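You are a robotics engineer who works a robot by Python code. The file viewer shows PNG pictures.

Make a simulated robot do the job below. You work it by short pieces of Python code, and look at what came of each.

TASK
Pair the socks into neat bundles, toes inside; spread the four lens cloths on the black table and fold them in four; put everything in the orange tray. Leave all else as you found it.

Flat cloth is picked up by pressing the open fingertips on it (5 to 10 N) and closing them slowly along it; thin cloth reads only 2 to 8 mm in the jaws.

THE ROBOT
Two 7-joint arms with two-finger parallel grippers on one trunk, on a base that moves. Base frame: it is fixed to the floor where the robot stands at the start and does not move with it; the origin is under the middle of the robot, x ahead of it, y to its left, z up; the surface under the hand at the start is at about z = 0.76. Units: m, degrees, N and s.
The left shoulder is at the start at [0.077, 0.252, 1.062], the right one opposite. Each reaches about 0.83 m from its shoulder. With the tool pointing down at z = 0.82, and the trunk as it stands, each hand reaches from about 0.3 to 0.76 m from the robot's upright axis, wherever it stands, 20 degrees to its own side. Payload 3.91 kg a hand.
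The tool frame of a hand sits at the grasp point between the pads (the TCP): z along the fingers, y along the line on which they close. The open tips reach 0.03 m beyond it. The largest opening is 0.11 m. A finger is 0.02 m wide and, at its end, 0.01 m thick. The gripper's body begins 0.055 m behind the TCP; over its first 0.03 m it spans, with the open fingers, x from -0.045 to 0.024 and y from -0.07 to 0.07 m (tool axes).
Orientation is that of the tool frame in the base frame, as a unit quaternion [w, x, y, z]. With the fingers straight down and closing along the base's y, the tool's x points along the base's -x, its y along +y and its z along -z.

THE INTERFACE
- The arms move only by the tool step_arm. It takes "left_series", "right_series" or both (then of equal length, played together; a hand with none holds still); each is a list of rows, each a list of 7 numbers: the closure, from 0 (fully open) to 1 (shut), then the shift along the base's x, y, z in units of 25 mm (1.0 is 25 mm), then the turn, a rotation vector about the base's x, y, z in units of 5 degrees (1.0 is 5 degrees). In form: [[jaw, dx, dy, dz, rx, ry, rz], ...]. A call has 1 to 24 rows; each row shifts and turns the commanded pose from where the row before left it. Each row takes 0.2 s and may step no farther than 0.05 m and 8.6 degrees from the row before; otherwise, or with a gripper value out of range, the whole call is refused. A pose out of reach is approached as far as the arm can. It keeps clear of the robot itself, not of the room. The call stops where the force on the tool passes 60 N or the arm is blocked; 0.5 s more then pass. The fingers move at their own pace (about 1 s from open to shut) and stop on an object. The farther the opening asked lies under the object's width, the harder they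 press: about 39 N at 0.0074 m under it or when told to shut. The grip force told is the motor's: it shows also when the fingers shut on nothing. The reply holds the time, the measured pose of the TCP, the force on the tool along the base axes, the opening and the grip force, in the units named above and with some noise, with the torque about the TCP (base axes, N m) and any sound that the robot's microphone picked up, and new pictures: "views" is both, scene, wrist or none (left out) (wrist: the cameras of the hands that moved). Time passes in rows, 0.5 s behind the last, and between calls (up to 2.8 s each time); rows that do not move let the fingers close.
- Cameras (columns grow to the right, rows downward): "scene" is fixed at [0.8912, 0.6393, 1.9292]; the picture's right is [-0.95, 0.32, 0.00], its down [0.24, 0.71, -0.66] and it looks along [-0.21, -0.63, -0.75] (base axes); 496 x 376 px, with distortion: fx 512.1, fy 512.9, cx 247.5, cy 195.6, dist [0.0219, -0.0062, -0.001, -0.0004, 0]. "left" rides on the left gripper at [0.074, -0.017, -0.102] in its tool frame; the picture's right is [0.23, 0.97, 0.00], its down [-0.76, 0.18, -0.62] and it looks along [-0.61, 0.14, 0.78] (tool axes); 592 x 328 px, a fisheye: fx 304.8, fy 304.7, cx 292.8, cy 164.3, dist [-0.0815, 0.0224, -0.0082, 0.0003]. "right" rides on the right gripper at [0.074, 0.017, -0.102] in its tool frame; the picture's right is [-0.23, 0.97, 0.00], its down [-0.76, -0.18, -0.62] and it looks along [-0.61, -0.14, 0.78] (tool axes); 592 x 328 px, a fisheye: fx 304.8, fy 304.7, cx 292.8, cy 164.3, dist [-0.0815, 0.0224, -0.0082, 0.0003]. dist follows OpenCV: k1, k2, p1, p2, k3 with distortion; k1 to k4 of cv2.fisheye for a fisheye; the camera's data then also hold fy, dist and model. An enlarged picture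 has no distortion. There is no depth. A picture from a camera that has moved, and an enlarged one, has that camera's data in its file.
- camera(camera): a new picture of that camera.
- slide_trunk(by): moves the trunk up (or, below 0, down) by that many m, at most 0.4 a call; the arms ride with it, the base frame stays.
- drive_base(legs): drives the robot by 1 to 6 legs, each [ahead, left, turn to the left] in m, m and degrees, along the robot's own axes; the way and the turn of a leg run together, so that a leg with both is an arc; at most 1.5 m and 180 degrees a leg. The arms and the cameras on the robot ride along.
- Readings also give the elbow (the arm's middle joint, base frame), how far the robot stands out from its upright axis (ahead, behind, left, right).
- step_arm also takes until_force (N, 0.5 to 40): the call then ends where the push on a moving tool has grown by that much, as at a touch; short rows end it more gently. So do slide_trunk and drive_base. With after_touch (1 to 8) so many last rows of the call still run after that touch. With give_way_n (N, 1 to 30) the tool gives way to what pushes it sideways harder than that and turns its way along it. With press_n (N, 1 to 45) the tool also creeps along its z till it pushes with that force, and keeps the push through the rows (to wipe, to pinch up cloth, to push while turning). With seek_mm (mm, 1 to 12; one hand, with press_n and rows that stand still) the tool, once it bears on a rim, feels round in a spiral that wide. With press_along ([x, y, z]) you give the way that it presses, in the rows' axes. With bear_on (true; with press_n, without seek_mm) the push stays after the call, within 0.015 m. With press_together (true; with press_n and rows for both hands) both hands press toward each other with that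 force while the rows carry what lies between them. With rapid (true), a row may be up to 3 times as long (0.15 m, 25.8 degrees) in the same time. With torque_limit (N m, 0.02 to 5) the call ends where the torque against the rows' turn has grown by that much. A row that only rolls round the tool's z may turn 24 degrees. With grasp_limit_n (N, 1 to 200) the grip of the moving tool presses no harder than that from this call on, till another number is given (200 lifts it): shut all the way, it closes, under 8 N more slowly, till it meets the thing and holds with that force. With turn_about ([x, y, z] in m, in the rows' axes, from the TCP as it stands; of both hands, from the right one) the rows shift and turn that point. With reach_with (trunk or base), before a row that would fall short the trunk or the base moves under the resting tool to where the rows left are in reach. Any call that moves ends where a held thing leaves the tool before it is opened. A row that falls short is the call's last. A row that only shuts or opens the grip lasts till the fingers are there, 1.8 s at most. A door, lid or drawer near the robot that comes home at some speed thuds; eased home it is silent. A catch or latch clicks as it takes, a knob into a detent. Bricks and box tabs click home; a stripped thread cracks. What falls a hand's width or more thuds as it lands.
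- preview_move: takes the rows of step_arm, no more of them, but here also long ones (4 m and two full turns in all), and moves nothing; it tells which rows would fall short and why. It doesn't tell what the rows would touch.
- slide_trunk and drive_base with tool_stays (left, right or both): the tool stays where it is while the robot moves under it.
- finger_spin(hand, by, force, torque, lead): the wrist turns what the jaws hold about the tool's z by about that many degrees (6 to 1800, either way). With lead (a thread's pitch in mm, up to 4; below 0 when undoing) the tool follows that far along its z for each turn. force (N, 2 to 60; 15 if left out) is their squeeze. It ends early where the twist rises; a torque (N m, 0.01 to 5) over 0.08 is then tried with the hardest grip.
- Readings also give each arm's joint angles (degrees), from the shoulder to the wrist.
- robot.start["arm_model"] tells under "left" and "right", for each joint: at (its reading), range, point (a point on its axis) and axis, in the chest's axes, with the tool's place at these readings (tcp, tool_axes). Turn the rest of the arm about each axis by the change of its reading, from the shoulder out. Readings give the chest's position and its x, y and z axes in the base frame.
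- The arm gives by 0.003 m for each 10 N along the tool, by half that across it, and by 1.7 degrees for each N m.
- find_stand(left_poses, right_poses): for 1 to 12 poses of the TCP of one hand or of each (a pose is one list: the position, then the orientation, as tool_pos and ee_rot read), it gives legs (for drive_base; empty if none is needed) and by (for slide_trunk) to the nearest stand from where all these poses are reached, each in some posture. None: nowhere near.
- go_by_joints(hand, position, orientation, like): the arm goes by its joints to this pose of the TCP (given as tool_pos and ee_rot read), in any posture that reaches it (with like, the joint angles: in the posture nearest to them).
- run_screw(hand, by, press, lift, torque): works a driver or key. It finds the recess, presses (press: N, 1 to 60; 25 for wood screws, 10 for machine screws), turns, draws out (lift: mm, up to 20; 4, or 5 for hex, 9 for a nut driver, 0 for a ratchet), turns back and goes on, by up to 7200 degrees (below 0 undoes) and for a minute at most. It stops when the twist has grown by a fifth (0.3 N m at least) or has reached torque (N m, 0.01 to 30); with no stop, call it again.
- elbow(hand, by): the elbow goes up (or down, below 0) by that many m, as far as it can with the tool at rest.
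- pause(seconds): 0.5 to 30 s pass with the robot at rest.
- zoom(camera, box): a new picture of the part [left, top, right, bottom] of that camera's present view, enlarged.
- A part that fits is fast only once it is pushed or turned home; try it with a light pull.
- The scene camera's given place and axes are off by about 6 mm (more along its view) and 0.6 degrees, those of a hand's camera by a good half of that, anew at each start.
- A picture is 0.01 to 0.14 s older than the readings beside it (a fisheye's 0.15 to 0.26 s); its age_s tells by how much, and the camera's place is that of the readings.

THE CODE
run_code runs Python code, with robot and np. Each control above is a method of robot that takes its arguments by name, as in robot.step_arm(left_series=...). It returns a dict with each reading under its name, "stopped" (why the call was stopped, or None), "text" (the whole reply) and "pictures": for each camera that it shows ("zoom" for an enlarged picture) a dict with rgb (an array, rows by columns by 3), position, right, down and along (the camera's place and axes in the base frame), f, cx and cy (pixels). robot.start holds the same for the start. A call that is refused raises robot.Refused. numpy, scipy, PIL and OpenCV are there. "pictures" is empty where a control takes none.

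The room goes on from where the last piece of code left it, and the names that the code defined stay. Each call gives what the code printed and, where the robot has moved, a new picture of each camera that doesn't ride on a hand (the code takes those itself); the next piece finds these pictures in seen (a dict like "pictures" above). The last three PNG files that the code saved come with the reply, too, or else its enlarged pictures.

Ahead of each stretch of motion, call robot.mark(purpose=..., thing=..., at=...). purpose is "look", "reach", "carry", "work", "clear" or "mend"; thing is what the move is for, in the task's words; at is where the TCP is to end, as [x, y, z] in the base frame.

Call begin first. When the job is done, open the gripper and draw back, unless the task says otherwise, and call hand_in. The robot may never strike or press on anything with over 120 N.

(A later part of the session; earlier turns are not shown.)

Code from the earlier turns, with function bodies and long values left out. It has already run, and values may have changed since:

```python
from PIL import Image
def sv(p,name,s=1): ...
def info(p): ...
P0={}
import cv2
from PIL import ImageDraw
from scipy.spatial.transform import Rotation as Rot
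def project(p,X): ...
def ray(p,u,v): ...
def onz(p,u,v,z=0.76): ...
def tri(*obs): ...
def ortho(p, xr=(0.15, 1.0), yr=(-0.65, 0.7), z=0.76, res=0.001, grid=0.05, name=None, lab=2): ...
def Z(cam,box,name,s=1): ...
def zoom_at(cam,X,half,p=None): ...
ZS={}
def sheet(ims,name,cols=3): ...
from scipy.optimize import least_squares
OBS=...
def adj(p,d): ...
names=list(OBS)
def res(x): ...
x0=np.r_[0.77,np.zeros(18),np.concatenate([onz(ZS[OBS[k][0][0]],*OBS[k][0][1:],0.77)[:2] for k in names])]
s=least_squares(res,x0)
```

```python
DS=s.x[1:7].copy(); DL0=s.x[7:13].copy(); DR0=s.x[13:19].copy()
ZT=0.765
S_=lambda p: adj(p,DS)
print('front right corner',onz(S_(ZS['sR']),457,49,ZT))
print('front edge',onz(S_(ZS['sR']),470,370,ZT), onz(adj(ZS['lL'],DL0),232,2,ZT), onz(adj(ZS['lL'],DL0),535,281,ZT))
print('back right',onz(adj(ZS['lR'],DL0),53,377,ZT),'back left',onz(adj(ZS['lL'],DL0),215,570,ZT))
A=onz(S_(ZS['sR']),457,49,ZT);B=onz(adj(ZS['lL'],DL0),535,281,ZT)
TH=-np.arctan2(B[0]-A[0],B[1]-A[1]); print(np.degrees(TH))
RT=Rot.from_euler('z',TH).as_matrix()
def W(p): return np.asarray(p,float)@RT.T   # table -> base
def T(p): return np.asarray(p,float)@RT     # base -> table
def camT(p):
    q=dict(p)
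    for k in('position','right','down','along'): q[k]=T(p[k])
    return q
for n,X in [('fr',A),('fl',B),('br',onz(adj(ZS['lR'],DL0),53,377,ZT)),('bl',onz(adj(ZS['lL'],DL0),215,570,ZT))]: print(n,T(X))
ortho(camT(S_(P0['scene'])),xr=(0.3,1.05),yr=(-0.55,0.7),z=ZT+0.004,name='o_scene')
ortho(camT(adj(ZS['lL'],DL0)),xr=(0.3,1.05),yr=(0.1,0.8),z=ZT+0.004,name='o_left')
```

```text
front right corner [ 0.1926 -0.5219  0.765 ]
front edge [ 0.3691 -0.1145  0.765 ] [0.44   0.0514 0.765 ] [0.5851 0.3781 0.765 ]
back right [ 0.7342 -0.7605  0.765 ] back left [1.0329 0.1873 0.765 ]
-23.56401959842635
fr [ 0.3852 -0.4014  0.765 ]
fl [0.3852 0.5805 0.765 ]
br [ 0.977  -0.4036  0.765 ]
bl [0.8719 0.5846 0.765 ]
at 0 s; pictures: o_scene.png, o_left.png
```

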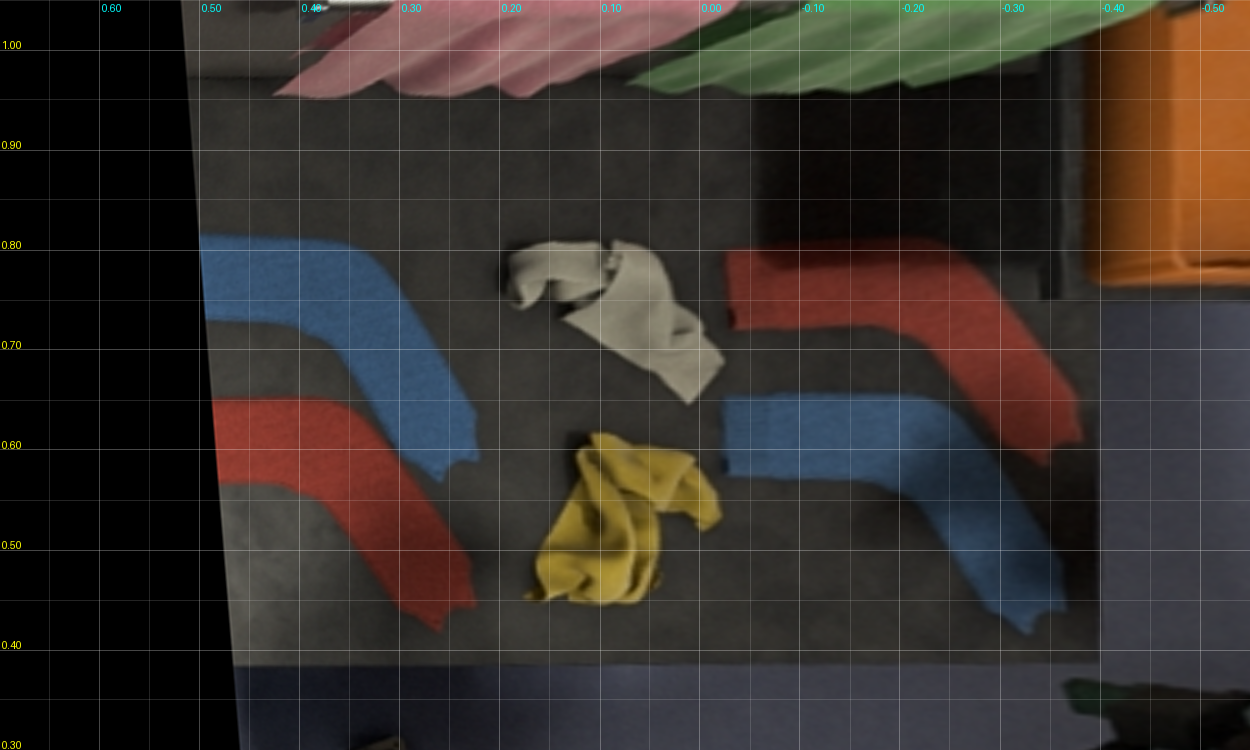

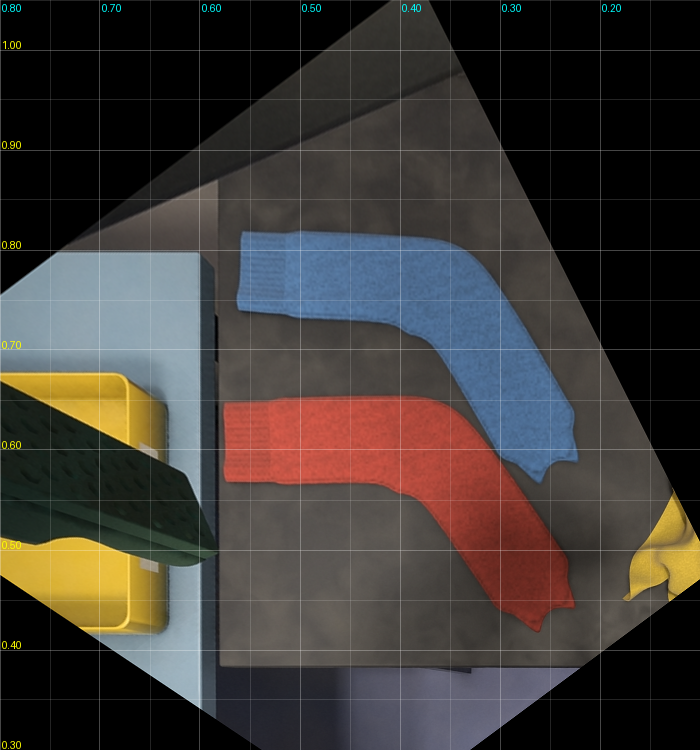

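```python
ZS['lrail']=robot.zoom(camera='left',box=[20,190,100,270])['pictures']['zoom']
ZS['srail']=robot.zoom(camera='scene',box=[85,70,185,146])['pictures']['zoom']
ZS['stray']=robot.zoom(camera='scene',box=[90,0,260,140])['pictures']['zoom']
ZS['ltray']=robot.zoom(camera='left',box=[10,80,90,230])['pictures']['zoom']
ZS['rtray']=robot.zoom(camera='right',box=[60,140,340,300])['pictures']['zoom']
ZS['srail2']=robot.zoom(camera='scene',box=[0,180,190,350])['pictures']['zoom']
sheet([ZS[k]['rgb'] for k in ['lrail','srail','stray','ltray','rtray','srail2']],'sheet')
```

```text
at 0 s; pictures: sheet.png
```

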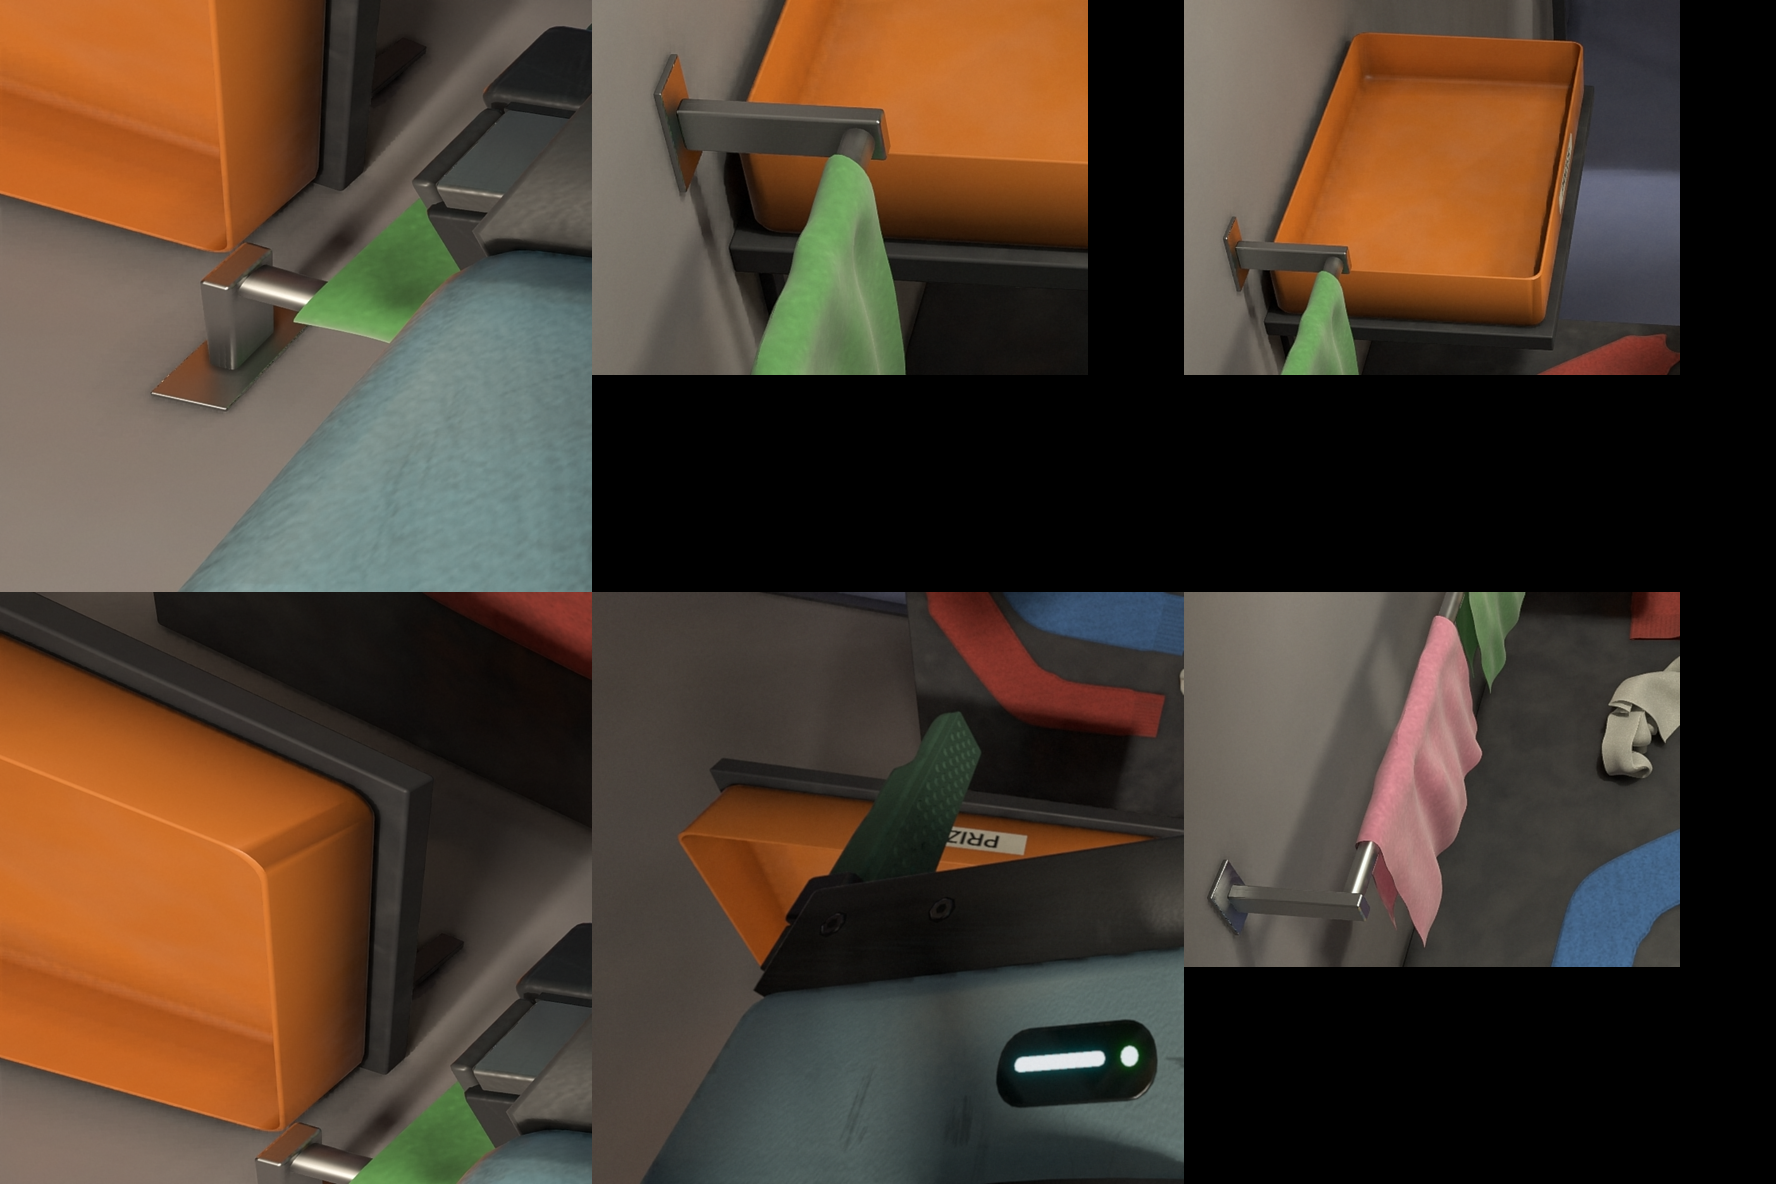

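```python
def C(k): return camT(adj(ZS[k],{'s':DS,'l':DL0,'r':DR0}[k[0]]))
print('shelf FL top',tri((C('stray'),369,336),(C('ltray'),409,199)))
print('shelf FL bot',tri((C('stray'),368,349),(C('ltray'),432,184)))
print('shelf FR top',tri((C('stray'),409,86),(C('rtray'),119,178)))
print('shelf BL top',tri((C('stray'),82,323),(C('ltray'),365,477)))
print('tray rim FL',tri((C('stray'),354,277),(C('ltray'),260,267)))
print('tray rim FR',tri((C('stray'),397,44),(C('rtray'),89,243)))
print('rail end',tri((C('srail'),266,140),(C('lrail'),254,280)))
print('plate top L',tri((C('srail'),66,97),(C('lrail'),229,408)))
print('green top edge',tri((C('srail'),252,155),(C('lrail'),296,321)))
def onx(p,u,v,x):
    d=ray(p,u,v); o=np.asarray(p['position']); return o+d*(x-o[0])/d[0]
X=tri((C('srail'),266,140),(C('lrail'),254,280))[0]
for n,u,v in [('rail left end',176,300),('pink top L',180,249),('pink top R',260,25),('pink front low L',241,354),('pink back low L',212,336),('green front low L',307,99),('pink front low R?',297,160)]:
    print(n,onx(C('srail2'),u,v,X[0]),onx(C('srail2'),u,v,X[0]-0.015),onx(C('srail2'),u,v,X[0]+0.015))
print(onz(C('stray'),172,34,1.04))
```

```text
shelf FL top (array([ 0.701 , -0.0331,  1.062 ]), [0.0004, 0.0004])
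shelf FL bot (array([ 0.7029, -0.0349,  1.0445]), [0.0001, 0.0001])
shelf FR top (array([ 0.7042, -0.4673,  1.0601]), [0.0002, 0.0002])
shelf BL top (array([ 0.9792, -0.0424,  1.0583]), [0.006, 0.006])
tray rim FL (array([ 0.7144, -0.0467,  1.1202]), [0.0005, 0.0005])
tray rim FR (array([ 0.7154, -0.4519,  1.1214]), [0.0003, 0.0003])
rail end (array([ 0.8872, -0.0015,  1.1618]), [0.0009, 0.0009])
plate top L (array([0.9754, 0.0085, 1.1901]), [0.0018, 0.0018])
green top edge (array([0.8858, 0.0256, 1.1749]), [0.0012, 0.0012])
rail left end [0.8872 0.556  1.1443] [0.8722 0.5737 1.1802] [0.9022 0.5383 1.1083]
pink top L [0.8872 0.5259 1.1682] [0.8722 0.545  1.203 ] [0.9022 0.5067 1.1334]
pink top R [0.8872 0.2938 1.1632] [0.8722 0.3235 1.1982] [0.9022 0.264  1.1282]
pink front low L [0.8872 0.5155 0.9657] [0.8722 0.5351 1.0098] [0.9022 0.4959 0.9216]
pink back low L [0.8872 0.5387 1.0488] [0.8722 0.5572 1.0891] [0.9022 0.5202 1.0086]
green front low L [0.8872 0.2415 0.9872] [0.8722 0.2736 1.0303] [0.9022 0.2093 0.9441]
pink front low R? [0.8872 0.3029 0.9644] [0.8722 0.3322 1.0086] [0.9022 0.2735 0.9202]
[ 1.0081 -0.5912  1.04  ]
at 0 s; pictures: none, as the robot has not moved
```

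```python
import time,datetime
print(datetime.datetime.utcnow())
def cmask(im,col):
    h=cv2.cvtColor(im,cv2.COLOR_RGB2HSV).astype(int);H,S,V=h[...,0],h[...,1],h[...,2]
    m={'red':((H<8)|(H>174))&(S>140)&(V>22),'blue':(H>98)&(H<114)&(S>95)&(V>25),
       'yellow':(H>18)&(H<32)&(S>140)&(V>50),'green':(H>42)&(H<75)&(S>70)&(V>65),
       'pink':((H>165)|(H<6))&(S>55)&(S<140)&(V>80),'grey':(S<70)&(V>105)&(H>10)&(H<45)}[col]
    return cv2.morphologyEx(m.astype(np.uint8),cv2.MORPH_OPEN,np.ones((3,3),np.uint8))
def outline(p,col,xr,yr,z,res=0.001):
    im=ortho(p,xr=xr,yr=yr,z=z,res=res); m=cmask(im,col)
    cs,_=cv2.findContours(m,cv2.RETR_EXTERNAL,cv2.CHAIN_APPROX_NONE); c=max(cs,key=cv2.contourArea)[:,0,:]
    return np.stack([xr[1]-c[:,1]*res,yr[1]-c[:,0]*res],1)
SK={'bR':outline(C('sR'),'blue',(0.39,0.85),(-0.4,0.0),0.769),'rR':outline(C('sR'),'red',(0.39,0.83),(-0.4,0.0),0.769),
    'bL':outline(C('lL'),'blue',(0.39,0.85),(0.2,0.583),0.769),'rL':outline(C('lL'),'red',(0.39,0.85),(0.2,0.583),0.769)}
from scipy.spatial import cKDTree
def icp(A,B):
    R=np.eye(2);t=B.mean(0)-A.mean(0);tr=cKDTree(B)
    for i in range(60):
        d,j=tr.query(A@R.T+t);k=d<np.percentile(d,90);a=A[k];b=B[j[k]]
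        U,_,Vt=np.linalg.svd((a-a.mean(0)).T@(b-b.mean(0)));R=Vt.T@U.T;t=b.mean(0)-R@a.mean(0)
    return R,t,d.mean()
TR={}
for k in SK:
    TR[k]=icp(SK['bR'],SK[k]); print(k,np.degrees(np.arctan2(TR[k][0][1,0],TR[k][0][0,0])),TR[k][1],TR[k][2])
ortho(C('sR'),xr=(0.38,0.85),yr=(-0.42,0.02),z=0.769,res=0.0005,grid=0.02,name='o1',lab=1)

AM=robot.start['arm_model']
def fk(h,q):
    m=AM[h];Rm=np.eye(3);t=np.zeros(3);pts=[];axs=[]
    for i in range(7):
        a=np.array(m['axis'][i]);a/=np.linalg.norm(a);p=np.array(m['point'][i])
        pts.append(Rm@p+t);axs.append(Rm@a)
        Ri=Rot.from_rotvec(a*np.radians(q[i]-m['at'][i])).as_matrix()
        t=Rm@(p-Ri@p)+t;Rm=Rm@Ri
    return Rm@np.array(m['tcp'])+t,Rm@np.array(m['tool_axes']).T,np.array(pts),np.array(axs)
CH=np.array(robot.start['chest axes']).T;CP=np.array(robot.start['chest position'])
for h in('left','right'):
    p,Rm,pts,_=fk(h,robot.start[h+'_joint angles']);print(CH@p+CP,(CH@Rm).round(2).tolist(),CH@pts[3]+CP)
print(robot.preview_move(left_series=[[0,0,4,-14,0,0,0]])['text'])
```

```text
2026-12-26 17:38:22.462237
code10:21: RuntimeWarning: Mean of empty slice.
  U,_,Vt=np.linalg.svd((a-a.mean(0)).T@(b-b.mean(0)));R=Vt.T@U.T;t=b.mean(0)-R@a.mean(0)
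numpy/_core/_methods.py:136: RuntimeWarning: invalid value encountered in divide
  ret = um.true_divide(
Traceback (most recent call last):
  File "code10", line 25, in <module>
    TR[k]=icp(SK['bR'],SK[k]); print(k,np.degrees(np.arctan2(TR[k][0][1,0],TR[k][0][0,0])),TR[k][1],TR[k][2])
          ~~~^^^^^^^^^^^^^^^^
  File "code10", line 20, in icp
    d,j=tr.query(A@R.T+t);k=d<np.percentile(d,90);a=A[k];b=B[j[k]]
        ~~~~~~~~^^^^^^^^^
ValueError: 'x' must be finite, check for nan or inf values
at 0 s; pictures: none, as the robot has not moved
```

```python
def icp(A,B):
    R=np.eye(2);t=B.mean(0)-A.mean(0);tr=cKDTree(B)
    for i in range(60):
        d,j=tr.query(A@R.T+t);k=d<=np.percentile(d,90);a=A[k];b=B[j[k]]
        U,_,Vt=np.linalg.svd((a-a.mean(0)).T@(b-b.mean(0)));R=Vt.T@U.T;t=b.mean(0)-R@a.mean(0)
    return R,t,d.mean()
TR={}
for k in SK:
    TR[k]=icp(SK['bR'],SK[k]); print(k,np.degrees(np.arctan2(TR[k][0][1,0],TR[k][0][0,0])),TR[k][1],TR[k][2])
ortho(C('sR'),xr=(0.38,0.85),yr=(-0.42,0.02),z=0.769,res=0.0005,grid=0.02,name='o1',lab=1)

AM=robot.start['arm_model']
def fk(h,q):
    m=AM[h];Rm=np.eye(3);t=np.zeros(3);pts=[];axs=[]
    for i in range(7):
        a=np.array(m['axis'][i]);a/=np.linalg.norm(a);p=np.array(m['point'][i])
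        pts.append(Rm@p+t);axs.append(Rm@a)
        Ri=cv2.Rodrigues(a*np.radians(q[i]-m['at'][i]))[0]
        t=Rm@(p-Ri@p)+t;Rm=Rm@Ri
    return Rm@np.array(m['tcp'])+t,Rm@np.array(m['tool_axes']).T,np.array(pts),np.array(axs)
CH=np.array(robot.start['chest axes']).T;CP=np.array(robot.start['chest position'])
for h in('left','right'):
    p,Rm,pts,_=fk(h,robot.start[h+'_joint angles']);print(CH@p+CP,(CH@Rm).round(2).tolist(),CH@pts[3]+CP)
r=robot.preview_move(left_series=[[0,0,4,-14,0,0,0]]);print(r)
```

```text
bR -1.4910682550388365e-15 [0. 0.] 1.6807701814613594e-17
rR 3.674599296175558 [ 0.1467 -0.045 ] 0.001303442989459258
bL -1.390439043563362 [0.1636 0.5965] 0.0013440802668075683
rL 1.9527818947738833 [-0.007   0.5734] 0.0012893405516403228
[0.459  0.0309 1.2698] [[-1.0, -0.0, 0.01], [-0.0, 1.0, -0.01], [-0.01, -0.01, -1.0]] [0.3031 0.2529 1.3084]
[ 0.3779 -0.3381  1.2473] [[-1.0, 0.01, 0.0], [0.01, 1.0, 0.0], [-0.0, 0.0, -1.0]] [ 0.1289 -0.4703  1.3101]
{'stopped': None, 'text': 'every row is in reach', 'every row is in reach': '', 'pictures': {}}
at 0 s; pictures: scene, o1.png
```

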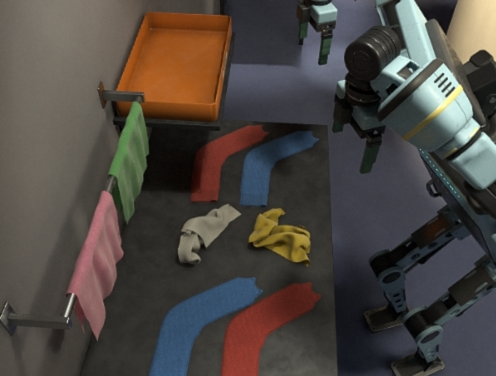

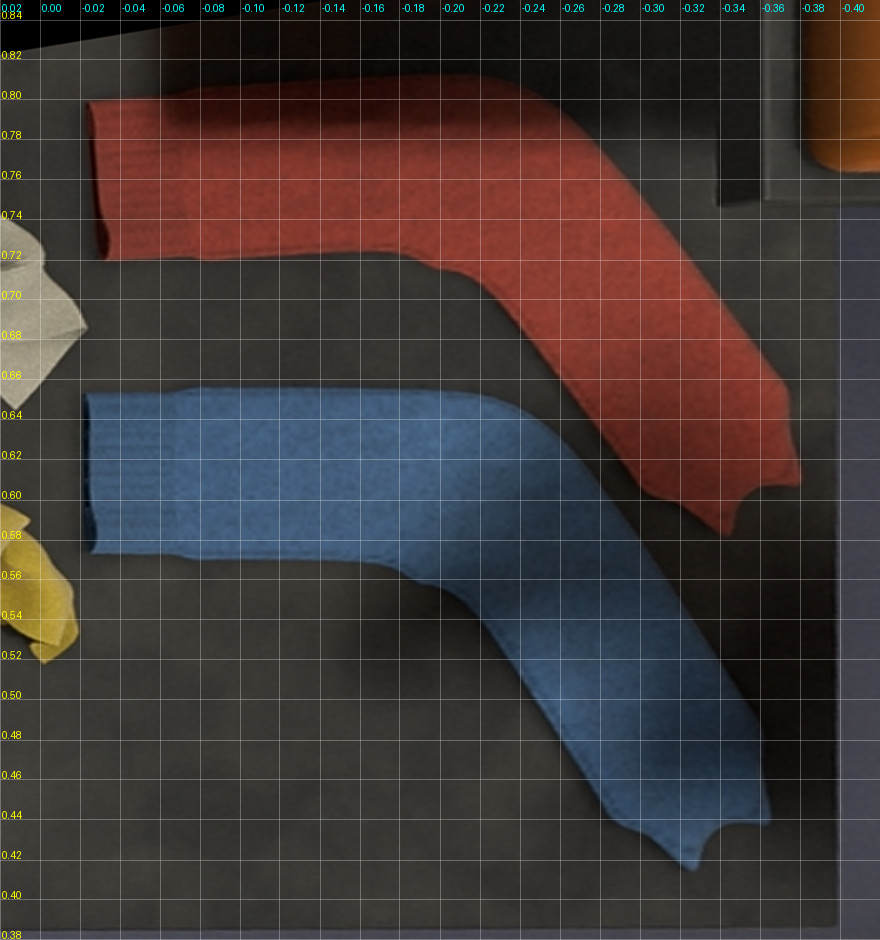

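```python
a=Z('scene',[300,0,496,150],'z1',2)
b=Z('right',[40,0,560,200],'z2',1.6)
R0=np.diag([-1.,1,-1])
def ori(yaw=0,pitch=0,roll=0):
    return Rot.from_euler('z',yaw,degrees=True).as_matrix()@Rot.from_euler('y',-pitch,degrees=True).as_matrix()@Rot.from_euler('x',roll,degrees=True).as_matrix()@R0
def ik(h,tip,Rm,base=(0.15,-0.12,0),q0=None,ch=None,cp=None,w=0.002):
    ch=CH if ch is None else ch; cp=CP if cp is None else cp
    Rb=Rot.from_euler('z',base[2],degrees=True).as_matrix(); ob=np.array([base[0],base[1],0])
    tcp=np.asarray(tip)-0.03*Rm[:,2]
    pt=ch.T@(Rb.T@(tcp-ob)-cp); Rt=ch.T@Rb.T@Rm
    rg=np.array(AM[h]['range']);mid=rg.mean(1);hw=(rg[:,1]-rg[:,0])/2
    def f(q):
        p,Rq,_,_=fk(h,q); return np.r_[(p-pt)*10,cv2.Rodrigues(Rq@Rt.T)[0].ravel(),w*((q-mid)/hw)**3]
    q0=np.clip(np.array(q0 if q0 is not None else mid,float),rg[:,0]+.1,rg[:,1]-.1)
    s=least_squares(f,q0,bounds=(rg[:,0],rg[:,1]),x_scale=50,max_nfev=80)
    p,Rq,pts,_=fk(h,s.x); P=(pts@ch.T+cp)@Rb.T+ob
    return s.x,float(np.linalg.norm(s.fun[:6])),P
for h,tip,o in [('left',(0.613,-0.062,0.769),(0,15)),('right',(0.467,-0.321,0.769),(-58,0)),('left',(0.762,-0.067,0.769),(3,35)),('right',(0.633,-0.335,0.769),(-54,0))]:
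    q,e,P=ik(h,tip,ori(*o),q0=robot.start[h+'_joint angles']);print(h,q.round(),round(e,4),'elbow',P[3],'wrist',P[5])
```

```text
left [ 129.   21. -112.  116. -109.   71.  -81.] 0.0 elbow [0.5462 0.2271 1.0894] wrist [ 0.556  -0.0619  0.9815]
right [-29. 141.  40. 144.  78. -54. 156.] 0.0 elbow [ 0.4736 -0.5683  1.1736] wrist [ 0.467 -0.321  0.989]
left [ 125.   16. -113.   96. -128.   67.  -82.] 0.0 elbow [0.5542 0.1994 1.068 ] wrist [ 0.636  -0.0735  0.9492]
right [-31. 146.  40. 111. 103. -52. 117.] 0.0 elbow [ 0.4939 -0.5395  1.1736] wrist [ 0.633 -0.335  0.989]
at 0 s; pictures: z1.png, z2.png
```

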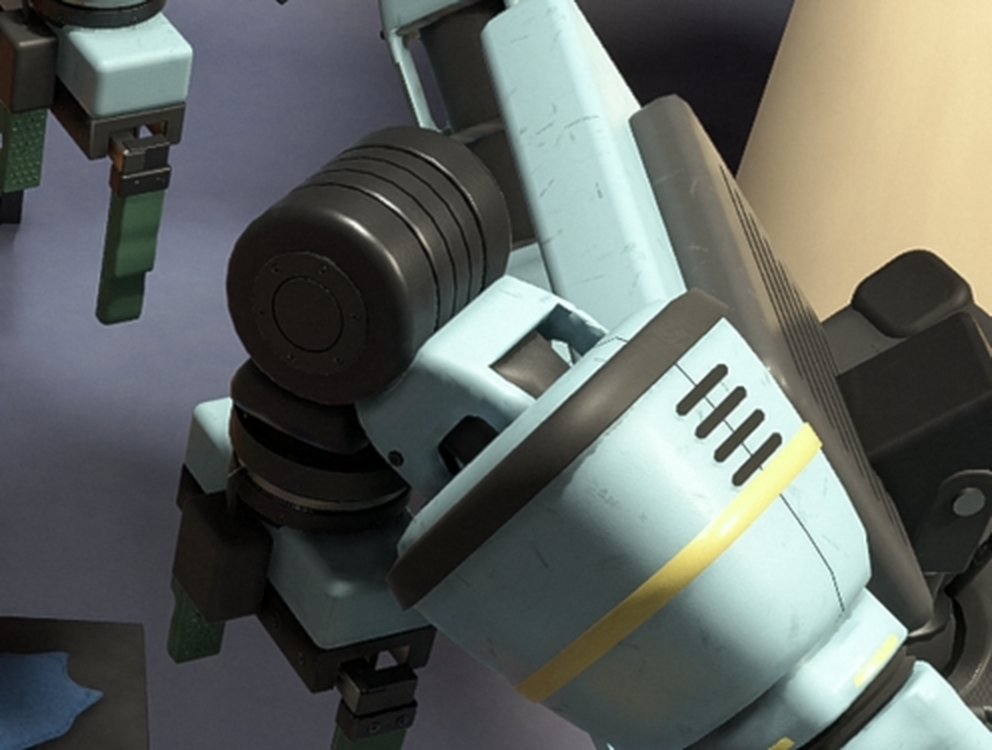

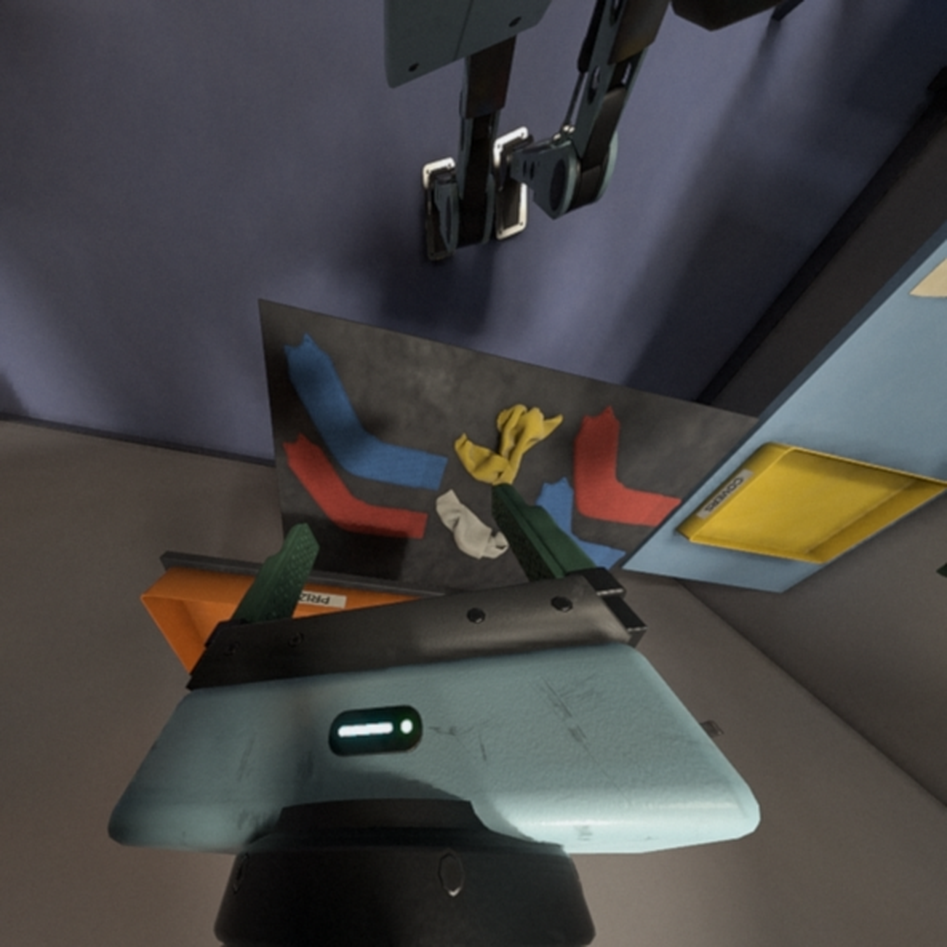

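```python
from scipy.interpolate import PchipInterpolator
from scipy.spatial.transform import Slerp
ST=dict(robot.start); JAW={'left':0.0,'right':0.0}; LOG=[]
def upd(r):
    for k,v in r.items():
        if k not in('pictures',): ST[k]=v
    LOG.append({k:v for k,v in r.items() if k!='pictures'}); return r
def q2R(q): return Rot.from_quat([q[1],q[2],q[3],q[0]]).as_matrix()
def R2q(Rm): q=Rot.from_matrix(Rm).as_quat(); return [q[3],q[0],q[1],q[2]]
def cur(h):
    Rm=RT.T@q2R(ST[h+'_ee_rot']); return T(ST[h+'_tool_pos'])+0.03*Rm[:,2],Rm
def base():
    x,y,hd=ST['robot x, y, heading']; p=T([x,y,0]); return (p[0],p[1],hd-np.degrees(TH))
def ypr(Rm):
    a=Rot.from_matrix(Rm@R0.T).as_euler('ZYX',degrees=True); return np.array([a[0],-a[1],a[2]]).round(1)
def show(hs=('left','right')):
    print('t',ST['time'],'stopped',ST.get('stopped'),'base',np.round(base(),3))
    for h in hs:
        p,Rm=cur(h); print(' ',h,'tip',p.round(4),'ypr',ypr(Rm),'F',T(ST[h+'_wrist_force']).round(1),'open',ST[h+'_opening'],'grip',ST[h+'_grasp_force'],'q',np.round(ST[h+'_joint angles']).astype(int).tolist(),'elb',T(ST[h+'_elbow']).round(2))
    for l in ST.get('text','').split('\n'):
        if not any(l.startswith(s) for s in('time','left_','right_','trunk travel','robot x','stands out','chest')) and l.strip(): print('  >',l)
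def mark(purpose,thing,tip=None,Rm=None):
    at=W(np.asarray(tip,float)-0.03*(R0 if Rm is None else Rm)[:,2]); robot.mark(purpose=purpose,thing=thing,at=[round(float(a),3) for a in at])
def jw(o): return 1.0 if o<=0 else float(np.clip(1-o/0.11,0,1))
def plan(L=None,R=None,v=0.2,w=35.,n=None,ease=True,start=None):
    """waypoints (tip,Rm or None,opening or None) in the table frame -> rows"""
    Wp={h:x for h,x in(('left',L),('right',R)) if x}; D={}
    for h,x in Wp.items():
        p,Rm=start[h] if start else cur(h); P=[p];Q=[Rm];J=[JAW[h]]
        for a in x:
            a=tuple(a)+(None,)*(3-len(a))
            P.append(P[-1] if a[0] is None else np.asarray(a[0],float));Q.append(Q[-1] if a[1] is None else a[1]);J.append(J[-1] if a[2] is None else jw(a[2]))
        D[h]=(np.array(P),Rot.from_matrix(Q),np.array(J))
    m=len(next(iter(D.values()))[0]); dt=np.full(m-1,0.02)
    for P,Q,J in D.values():
        assert len(P)==m
        dt=np.maximum(dt,np.linalg.norm(np.diff(P,axis=0),axis=1)/v); dt=np.maximum(dt,np.degrees((Q[1:]*Q[:-1].inv()).magnitude())/w); dt=np.maximum(dt,np.abs(np.diff(J))*1.0)
    t=np.r_[0,np.cumsum(dt)]; N=n or max(1,int(np.ceil(t[-1]/0.2))+(2 if ease else 0))
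    while True:
        wt=np.ones(N)
        if ease and N>=5: wt[[0,-1]]=0.35; wt[[1,-2]]=0.75
        elif ease and N>=3: wt[[0,-1]]=0.6
        s=np.clip(np.r_[0,np.cumsum(wt)]/wt.sum()*t[-1],0,t[-1]); out={};ok=True;path={}
        for h,(P,Q,J) in D.items():
            p=PchipInterpolator(t,P)(s); q=Slerp(t,Q)(s); j=np.interp(s,t,J)
            tcp=p-0.03*q.as_matrix()[:,:,2]
            d=W(np.diff(tcp,axis=0)); rv=W((q[1:]*q[:-1].inv()).as_rotvec(degrees=True))
            if np.linalg.norm(d,axis=1).max()>0.0495 or np.linalg.norm(rv,axis=1).max()>8.5: ok=False
            jj=[];last=JAW[h]
            for i in range(1,N+1):
                if abs(j[i]-last)>=0.032 and (abs(J[-1]-j[i])>=0.032 or j[i]==J[-1]) or i==N: last=j[i]
                jj.append(last)
            out[h]=np.c_[jj,d/0.025,rv/5]; path[h]=(p,q)
        if ok: return out,path
        N+=1
def run(out,**kw):
    N=len(next(iter(out.values()))); k=int(np.ceil(N/24)); r=None
    for idx in np.array_split(np.arange(N),k):
        t0=time.time()
        r=upd(robot.step_arm(views='none',**{h+'_series':x[idx].round(5).tolist() for h,x in out.items()},**kw))
        for h,x in out.items(): JAW[h]=float(x[idx[-1],0])
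        if r['stopped']: print('STOPPED:',r['stopped']); break
    return r
def prev(out):
    N=len(next(iter(out.values())))
    if N>24:
        o={}
        for h,x in out.items():
            rows=[]
            for idx in np.array_split(np.arange(N),24):
                q=Rot.identity()
                for i in idx: q=Rot.from_rotvec(x[i,4:]*5,degrees=True)*q
                rows.append(np.r_[x[idx[-1],0],x[idx,1:4].sum(0),q.as_rotvec(degrees=True)/5])
            o[h]=np.array(rows)
        out=o
    return robot.preview_move(**{h+'_series':x.round(5).tolist() for h,x in out.items()})['text']
def go(L=None,R=None,v=0.2,w=35.,n=None,ease=True,check=True,**kw):
    out,_=plan(L,R,v,w,n,ease)
    if check:
        t=prev(out)
        if t.strip()!='every row is in reach': raise RuntimeError('preview: '+t)
    return run(out,**kw)
def drive_to(x,y,hd=0,**kw):
    bx,by,bh=base(); th=np.radians(hd-bh); c,s_=np.cos(np.radians(bh)),np.sin(np.radians(bh))
    d=np.array([[c,s_],[-s_,c]])@np.array([x-bx,y-by])
    if abs(th)>1e-3: d=np.linalg.solve(np.array([[np.sin(th),-(1-np.cos(th))],[1-np.cos(th),np.sin(th)]])/th,d)
    return upd(robot.drive_base(legs=[[float(d[0]),float(d[1]),float(np.degrees(th))]],**kw))
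mark('reach','blue sock',(0.467,-0.321,0.769))
t0=time.time(); drive_to(0.10,-0.06); show(); print(time.time()-t0)
```

```text
t 2.2 stopped None base [ 0.098 -0.062  0.164]
  left tip [ 0.5609 -0.0322  1.2401] ypr [ 0.   0.6 -0.5] F [-0.1  0.2  0.1] open 0.1099 grip 0.0 q [170, 5, -93, 56, -49, 115, -120] elb [0.4  0.19 1.31]
  right tip [ 0.4789 -0.4003  1.2173] ypr [-0.3  0.1  0.1] F [-0.2 -0.1  0.2] open 0.1099 grip 0.2 q [26, 136, 41, 92, 140, -110, 32] elb [ 0.23 -0.53  1.31]
0.7279379367828369
at 2 s; pictures: scene
```

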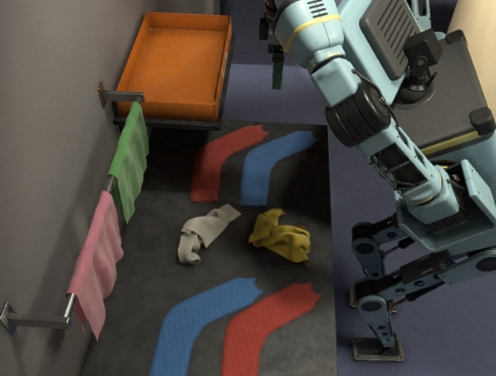

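```python
DC={'left':DL0*0,'right':DR0*0}
def cam(c):
    p=robot.camera(camera=c)['pictures'][c]
    return fix(c,p)
def fix(c,p):
    if c=='scene': return camT(S_(p))
    q=camT(p); d=DC[c]
    if np.any(d):
        _,Rm=cur(c); q=adj(q,np.r_[Rm@d[:3],Rm@d[3:]])
    return q
def zm(c,box): return fix(c,robot.zoom(camera=c,box=[int(b) for b in box])['pictures']['zoom'])
def szoom(X,half=60):
    p=camT(S_(P0['scene'])); u,v=project(p,X); hh=half*0.757
    l=np.clip(u-half,0,496-2*half); t=np.clip(v-hh,0,376-2*hh); return zm('scene',[l,t,l+2*half,t+2*hh])
uF=np.array([0.846,0.533,0])
gC=np.array([0.613,-0.0615,ZT]); gT=np.array([0.468,-0.3205,ZT]); up=np.array([0,0,1.])
oC=ori(0); oT=ori(-57.8)
mark('reach','blue sock',gC,oC)
t0=time.time()
go(L=[(gC+up*0.045,oC,0.045)],R=[(gT+up*0.045,oT,0.045)],v=0.22); show(); print(time.time()-t0)
pl,pr=cam('left'),cam('right')
sheet([pl['rgb'],pr['rgb']],'hands',2)
sv(zm('left',[200,40,390,230]),'zl',1.3);sv(zm('right',[200,40,390,230]),'zr',1.3)
```

```text
t 5.0 stopped None base [ 0.098 -0.062  0.164]
  left tip [ 0.6123 -0.0615  0.8093] ypr [ 0.2 -0.3  0.2] F [ 0.1 -0.2  0.1] open 0.0451 grip 0.0 q [136, 8, -114, 88, -74, 70, -106] elb [0.51 0.21 1.13]
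  right tip [ 0.4678 -0.3206  0.8099] ypr [-57.7   0.1  -0.1] F [-0.1 -0.  -0.1] open 0.0456 grip 0.0 q [-12, 134, 29, 137, 95, -53, 130] elb [ 0.37 -0.55  1.21]
  > left joints allow a turn about the tool's z of: [60.0, -300.0]
  > right joints allow a turn about the tool's z of: [40.0, -300.0]
0.920158863067627
at 5 s; pictures: scene, hands.png, zl.png, zr.png
```

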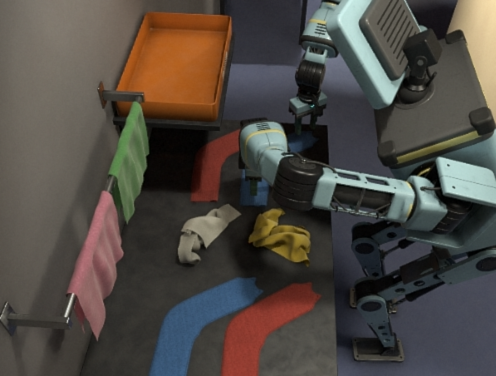

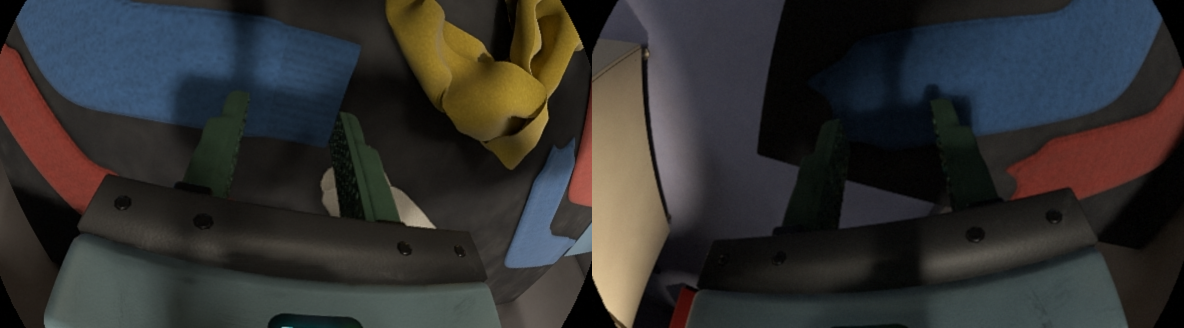

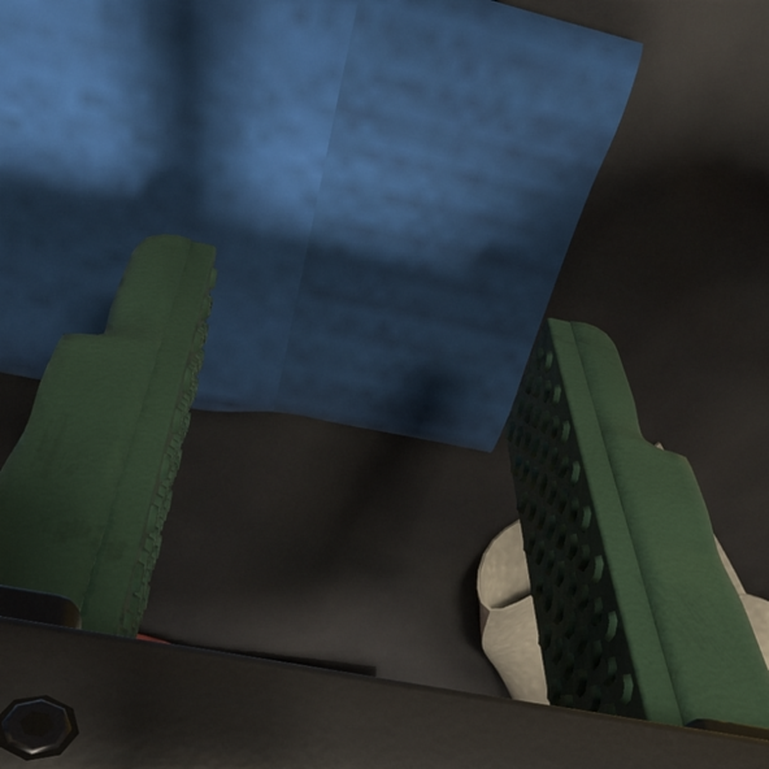

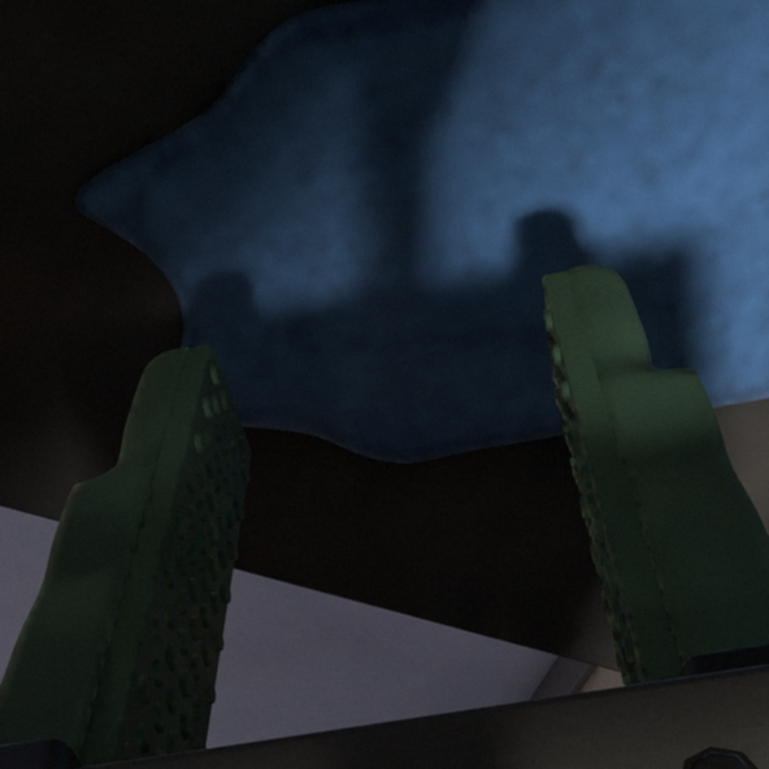

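```python
def overlay(p,polys,name=None,s=1,gain=1.0):
    a=p['rgb']
    if gain!=1: a=(255*(a/255.)**(1/gain)).astype(np.uint8)
    I=Image.fromarray(a).resize((int(a.shape[1]*s),int(a.shape[0]*s)),Image.LANCZOS); D=ImageDraw.Draw(I)
    for P,col in polys:
        uv=(project(p,np.atleast_2d(P))+0.5)*s
        if len(uv)==1: D.ellipse([uv[0,0]-3,uv[0,1]-3,uv[0,0]+3,uv[0,1]+3],outline=col)
        else: D.line([tuple(x) for x in uv],fill=col,width=1)
    if name: I.save(name+'.png')
    return I
def tips(h,tip=None,Rm=None,o=None):
    p,Q=cur(h); p=p if tip is None else np.asarray(tip); Q=Q if Rm is None else Rm; o=ST[h+'_opening'] if o is None else o
    return [p+np.array([[-.01,sg*o/2,0],[.01,sg*o/2,0],[.01,sg*(o/2+.01),0],[-.01,sg*(o/2+.01),0],[-.01,sg*o/2,0]])@Q.T for sg in(1,-1)]
def z3(P,z): return np.c_[P,np.full(len(P),z)]
zl=zm('left',[170,0,400,200]); zr=zm('right',[190,0,420,200])
sheet([overlay(z,[(z3(SK['bR'],0.769),'yellow')]+[(t,'red') for t in tips(h)]+[(t,'white') for t in tips(h,g+up*0.004)],s=1.4,gain=1.5) for z,h,g in((zl,'left',gC),(zr,'right',gT))],'ov',2)
```

```text
at 5 s; pictures: ov.png
```

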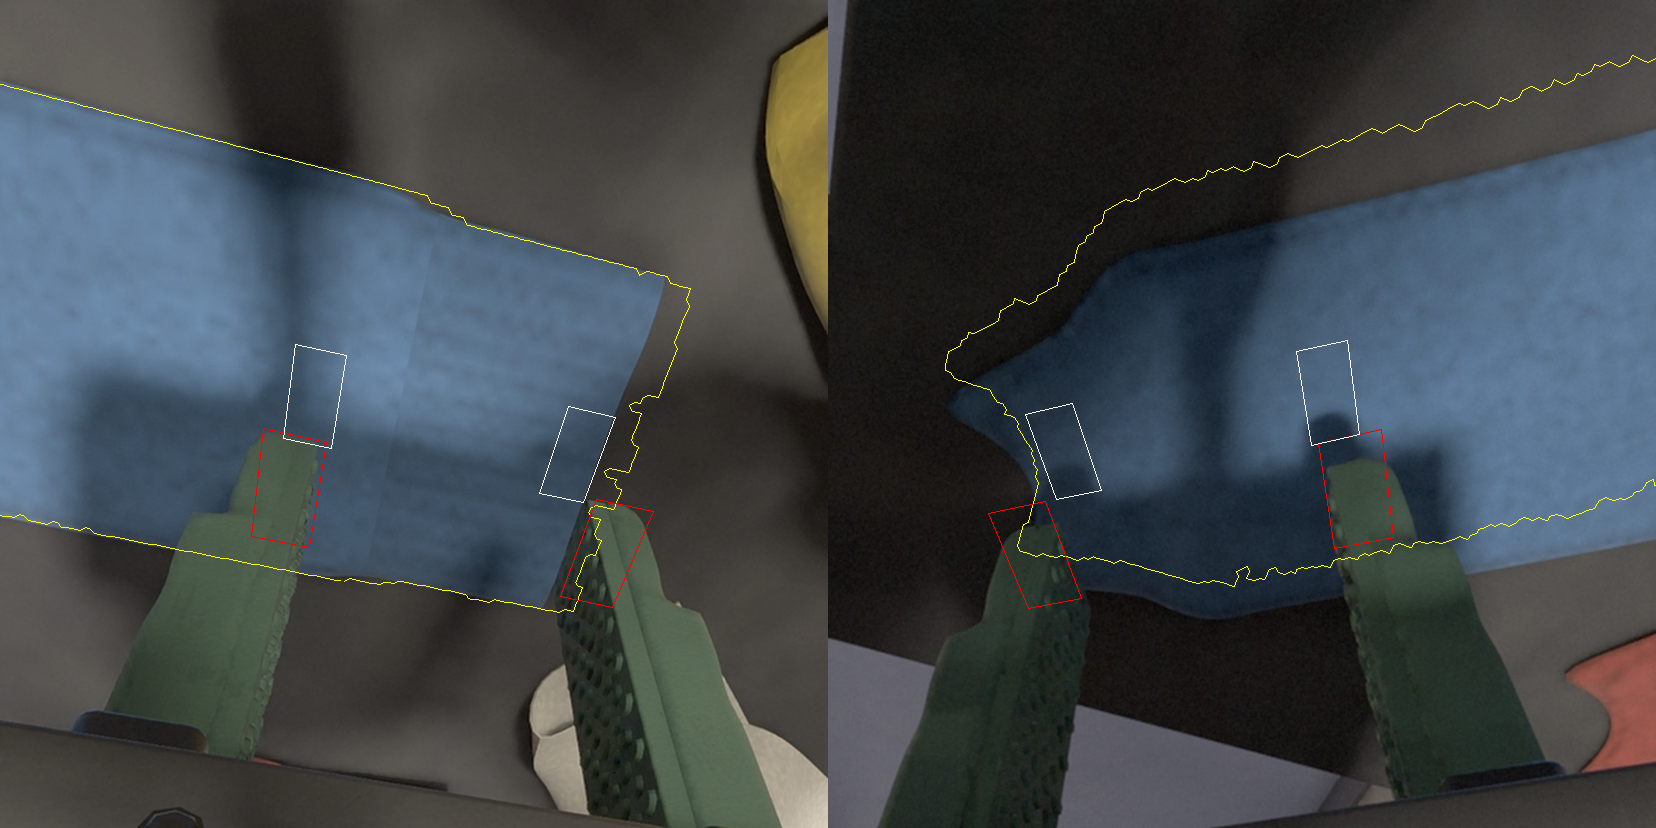

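```python
CAL=[('left',robot.zoom(camera='left',box=[170,0,400,200])['pictures']['zoom'],cur('left')),('right',robot.zoom(camera='right',box=[190,0,420,200])['pictures']['zoom'],cur('right'))]
gC2=gC+[0,-0.004,0]; gT2=gT+0.006*np.array([0.533,-0.846,0])+0.002*uF
go(L=[(gC2+up*0.013,)],R=[(gT2+up*0.013,)],v=0.08); show()
def still(hs,n,jaw=None): return {h:np.array([[JAW[h] if jaw is None else jaw,0,0,0,0,0,0]]*n,float) for h in hs}
run(still(['left','right'],6),press_n=7); show()
pl,pr=cam('left'),cam('right')
sheet([overlay(zm('left',[170,0,400,200]),[],gain=1.5),overlay(zm('right',[190,0,420,200]),[],gain=1.5)],'hands',2)
```

```text
t 6.4 stopped None base [ 0.098 -0.062  0.164]
  left tip [ 0.6131 -0.0656  0.7779] ypr [ 0.2 -0.3  0.2] F [0.  0.  0.1] open 0.0451 grip 0.2 q [133, 7, -116, 86, -77, 67, -105] elb [0.51 0.2  1.11]
  right tip [ 0.4732 -0.3246  0.7774] ypr [-57.7   0.1   0.1] F [-0.2 -0.4 -0.2] open 0.0456 grip 0.0 q [-18, 135, 28, 135, 89, -49, 132] elb [ 0.38 -0.54  1.2 ]
  > left joints allow a turn about the tool's z of: [60.0, -290.0]
  > right joints allow a turn about the tool's z of: [40.0, -300.0]
t 8.1 stopped None base [ 0.098 -0.062  0.164]
  left tip [ 0.6137 -0.0658  0.7666] ypr [-0.1  0.  -0.1] F [-1.2  2.2  9.6] open 0.0448 grip 0.0 q [132, 7, -116, 86, -78, 66, -105] elb [0.51 0.2  1.1 ]
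  right tip [ 0.4728 -0.324   0.7644] ypr [-57.7   0.1   0.1] F [-0.1 -0.6  0.3] open 0.0456 grip 0.0 q [-20, 136, 27, 134, 86, -48, 134] elb [ 0.39 -0.54  1.19]
  > left joints allow a turn about the tool's z of: [60.0, -270.0]
  > right joints allow a turn about the tool's z of: [40.0, -300.0]
at 8 s; pictures: scene, hands.png
```

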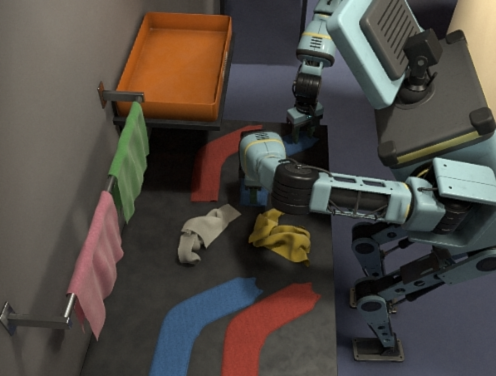

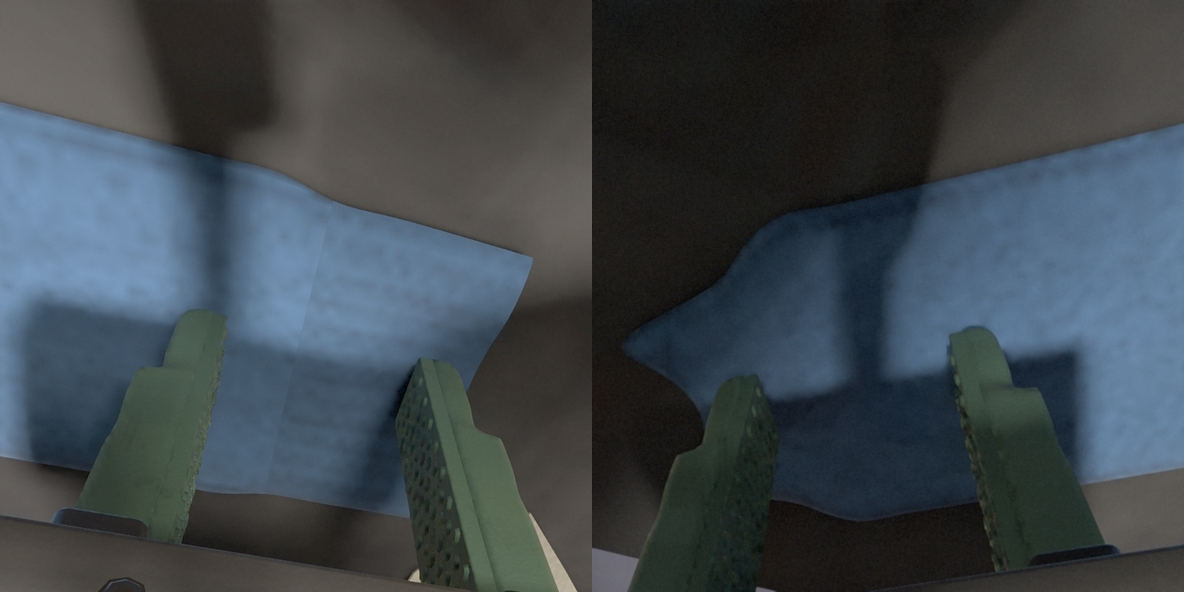

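```python
run(still(['right'],5),press_n=7); show()
```

```text
t 9.4 stopped None base [ 0.098 -0.062  0.164]
  left tip [ 0.6135 -0.0658  0.7666] ypr [ 0.   0.  -0.1] F [-0.9  2.   9.6] open 0.0448 grip 0.1 q [132, 7, -116, 86, -78, 66, -105] elb [0.51 0.2  1.1 ]
  right tip [ 0.4732 -0.3246  0.7624] ypr [-57.7   0.2   0.1] F [ 0.2 -1.2  4.4] open 0.0454 grip 0.0 q [-21, 136, 27, 134, 86, -48, 134] elb [ 0.39 -0.54  1.19]
  > right joints allow a turn about the tool's z of: [40.0, -300.0]
at 10 s; pictures: scene
```

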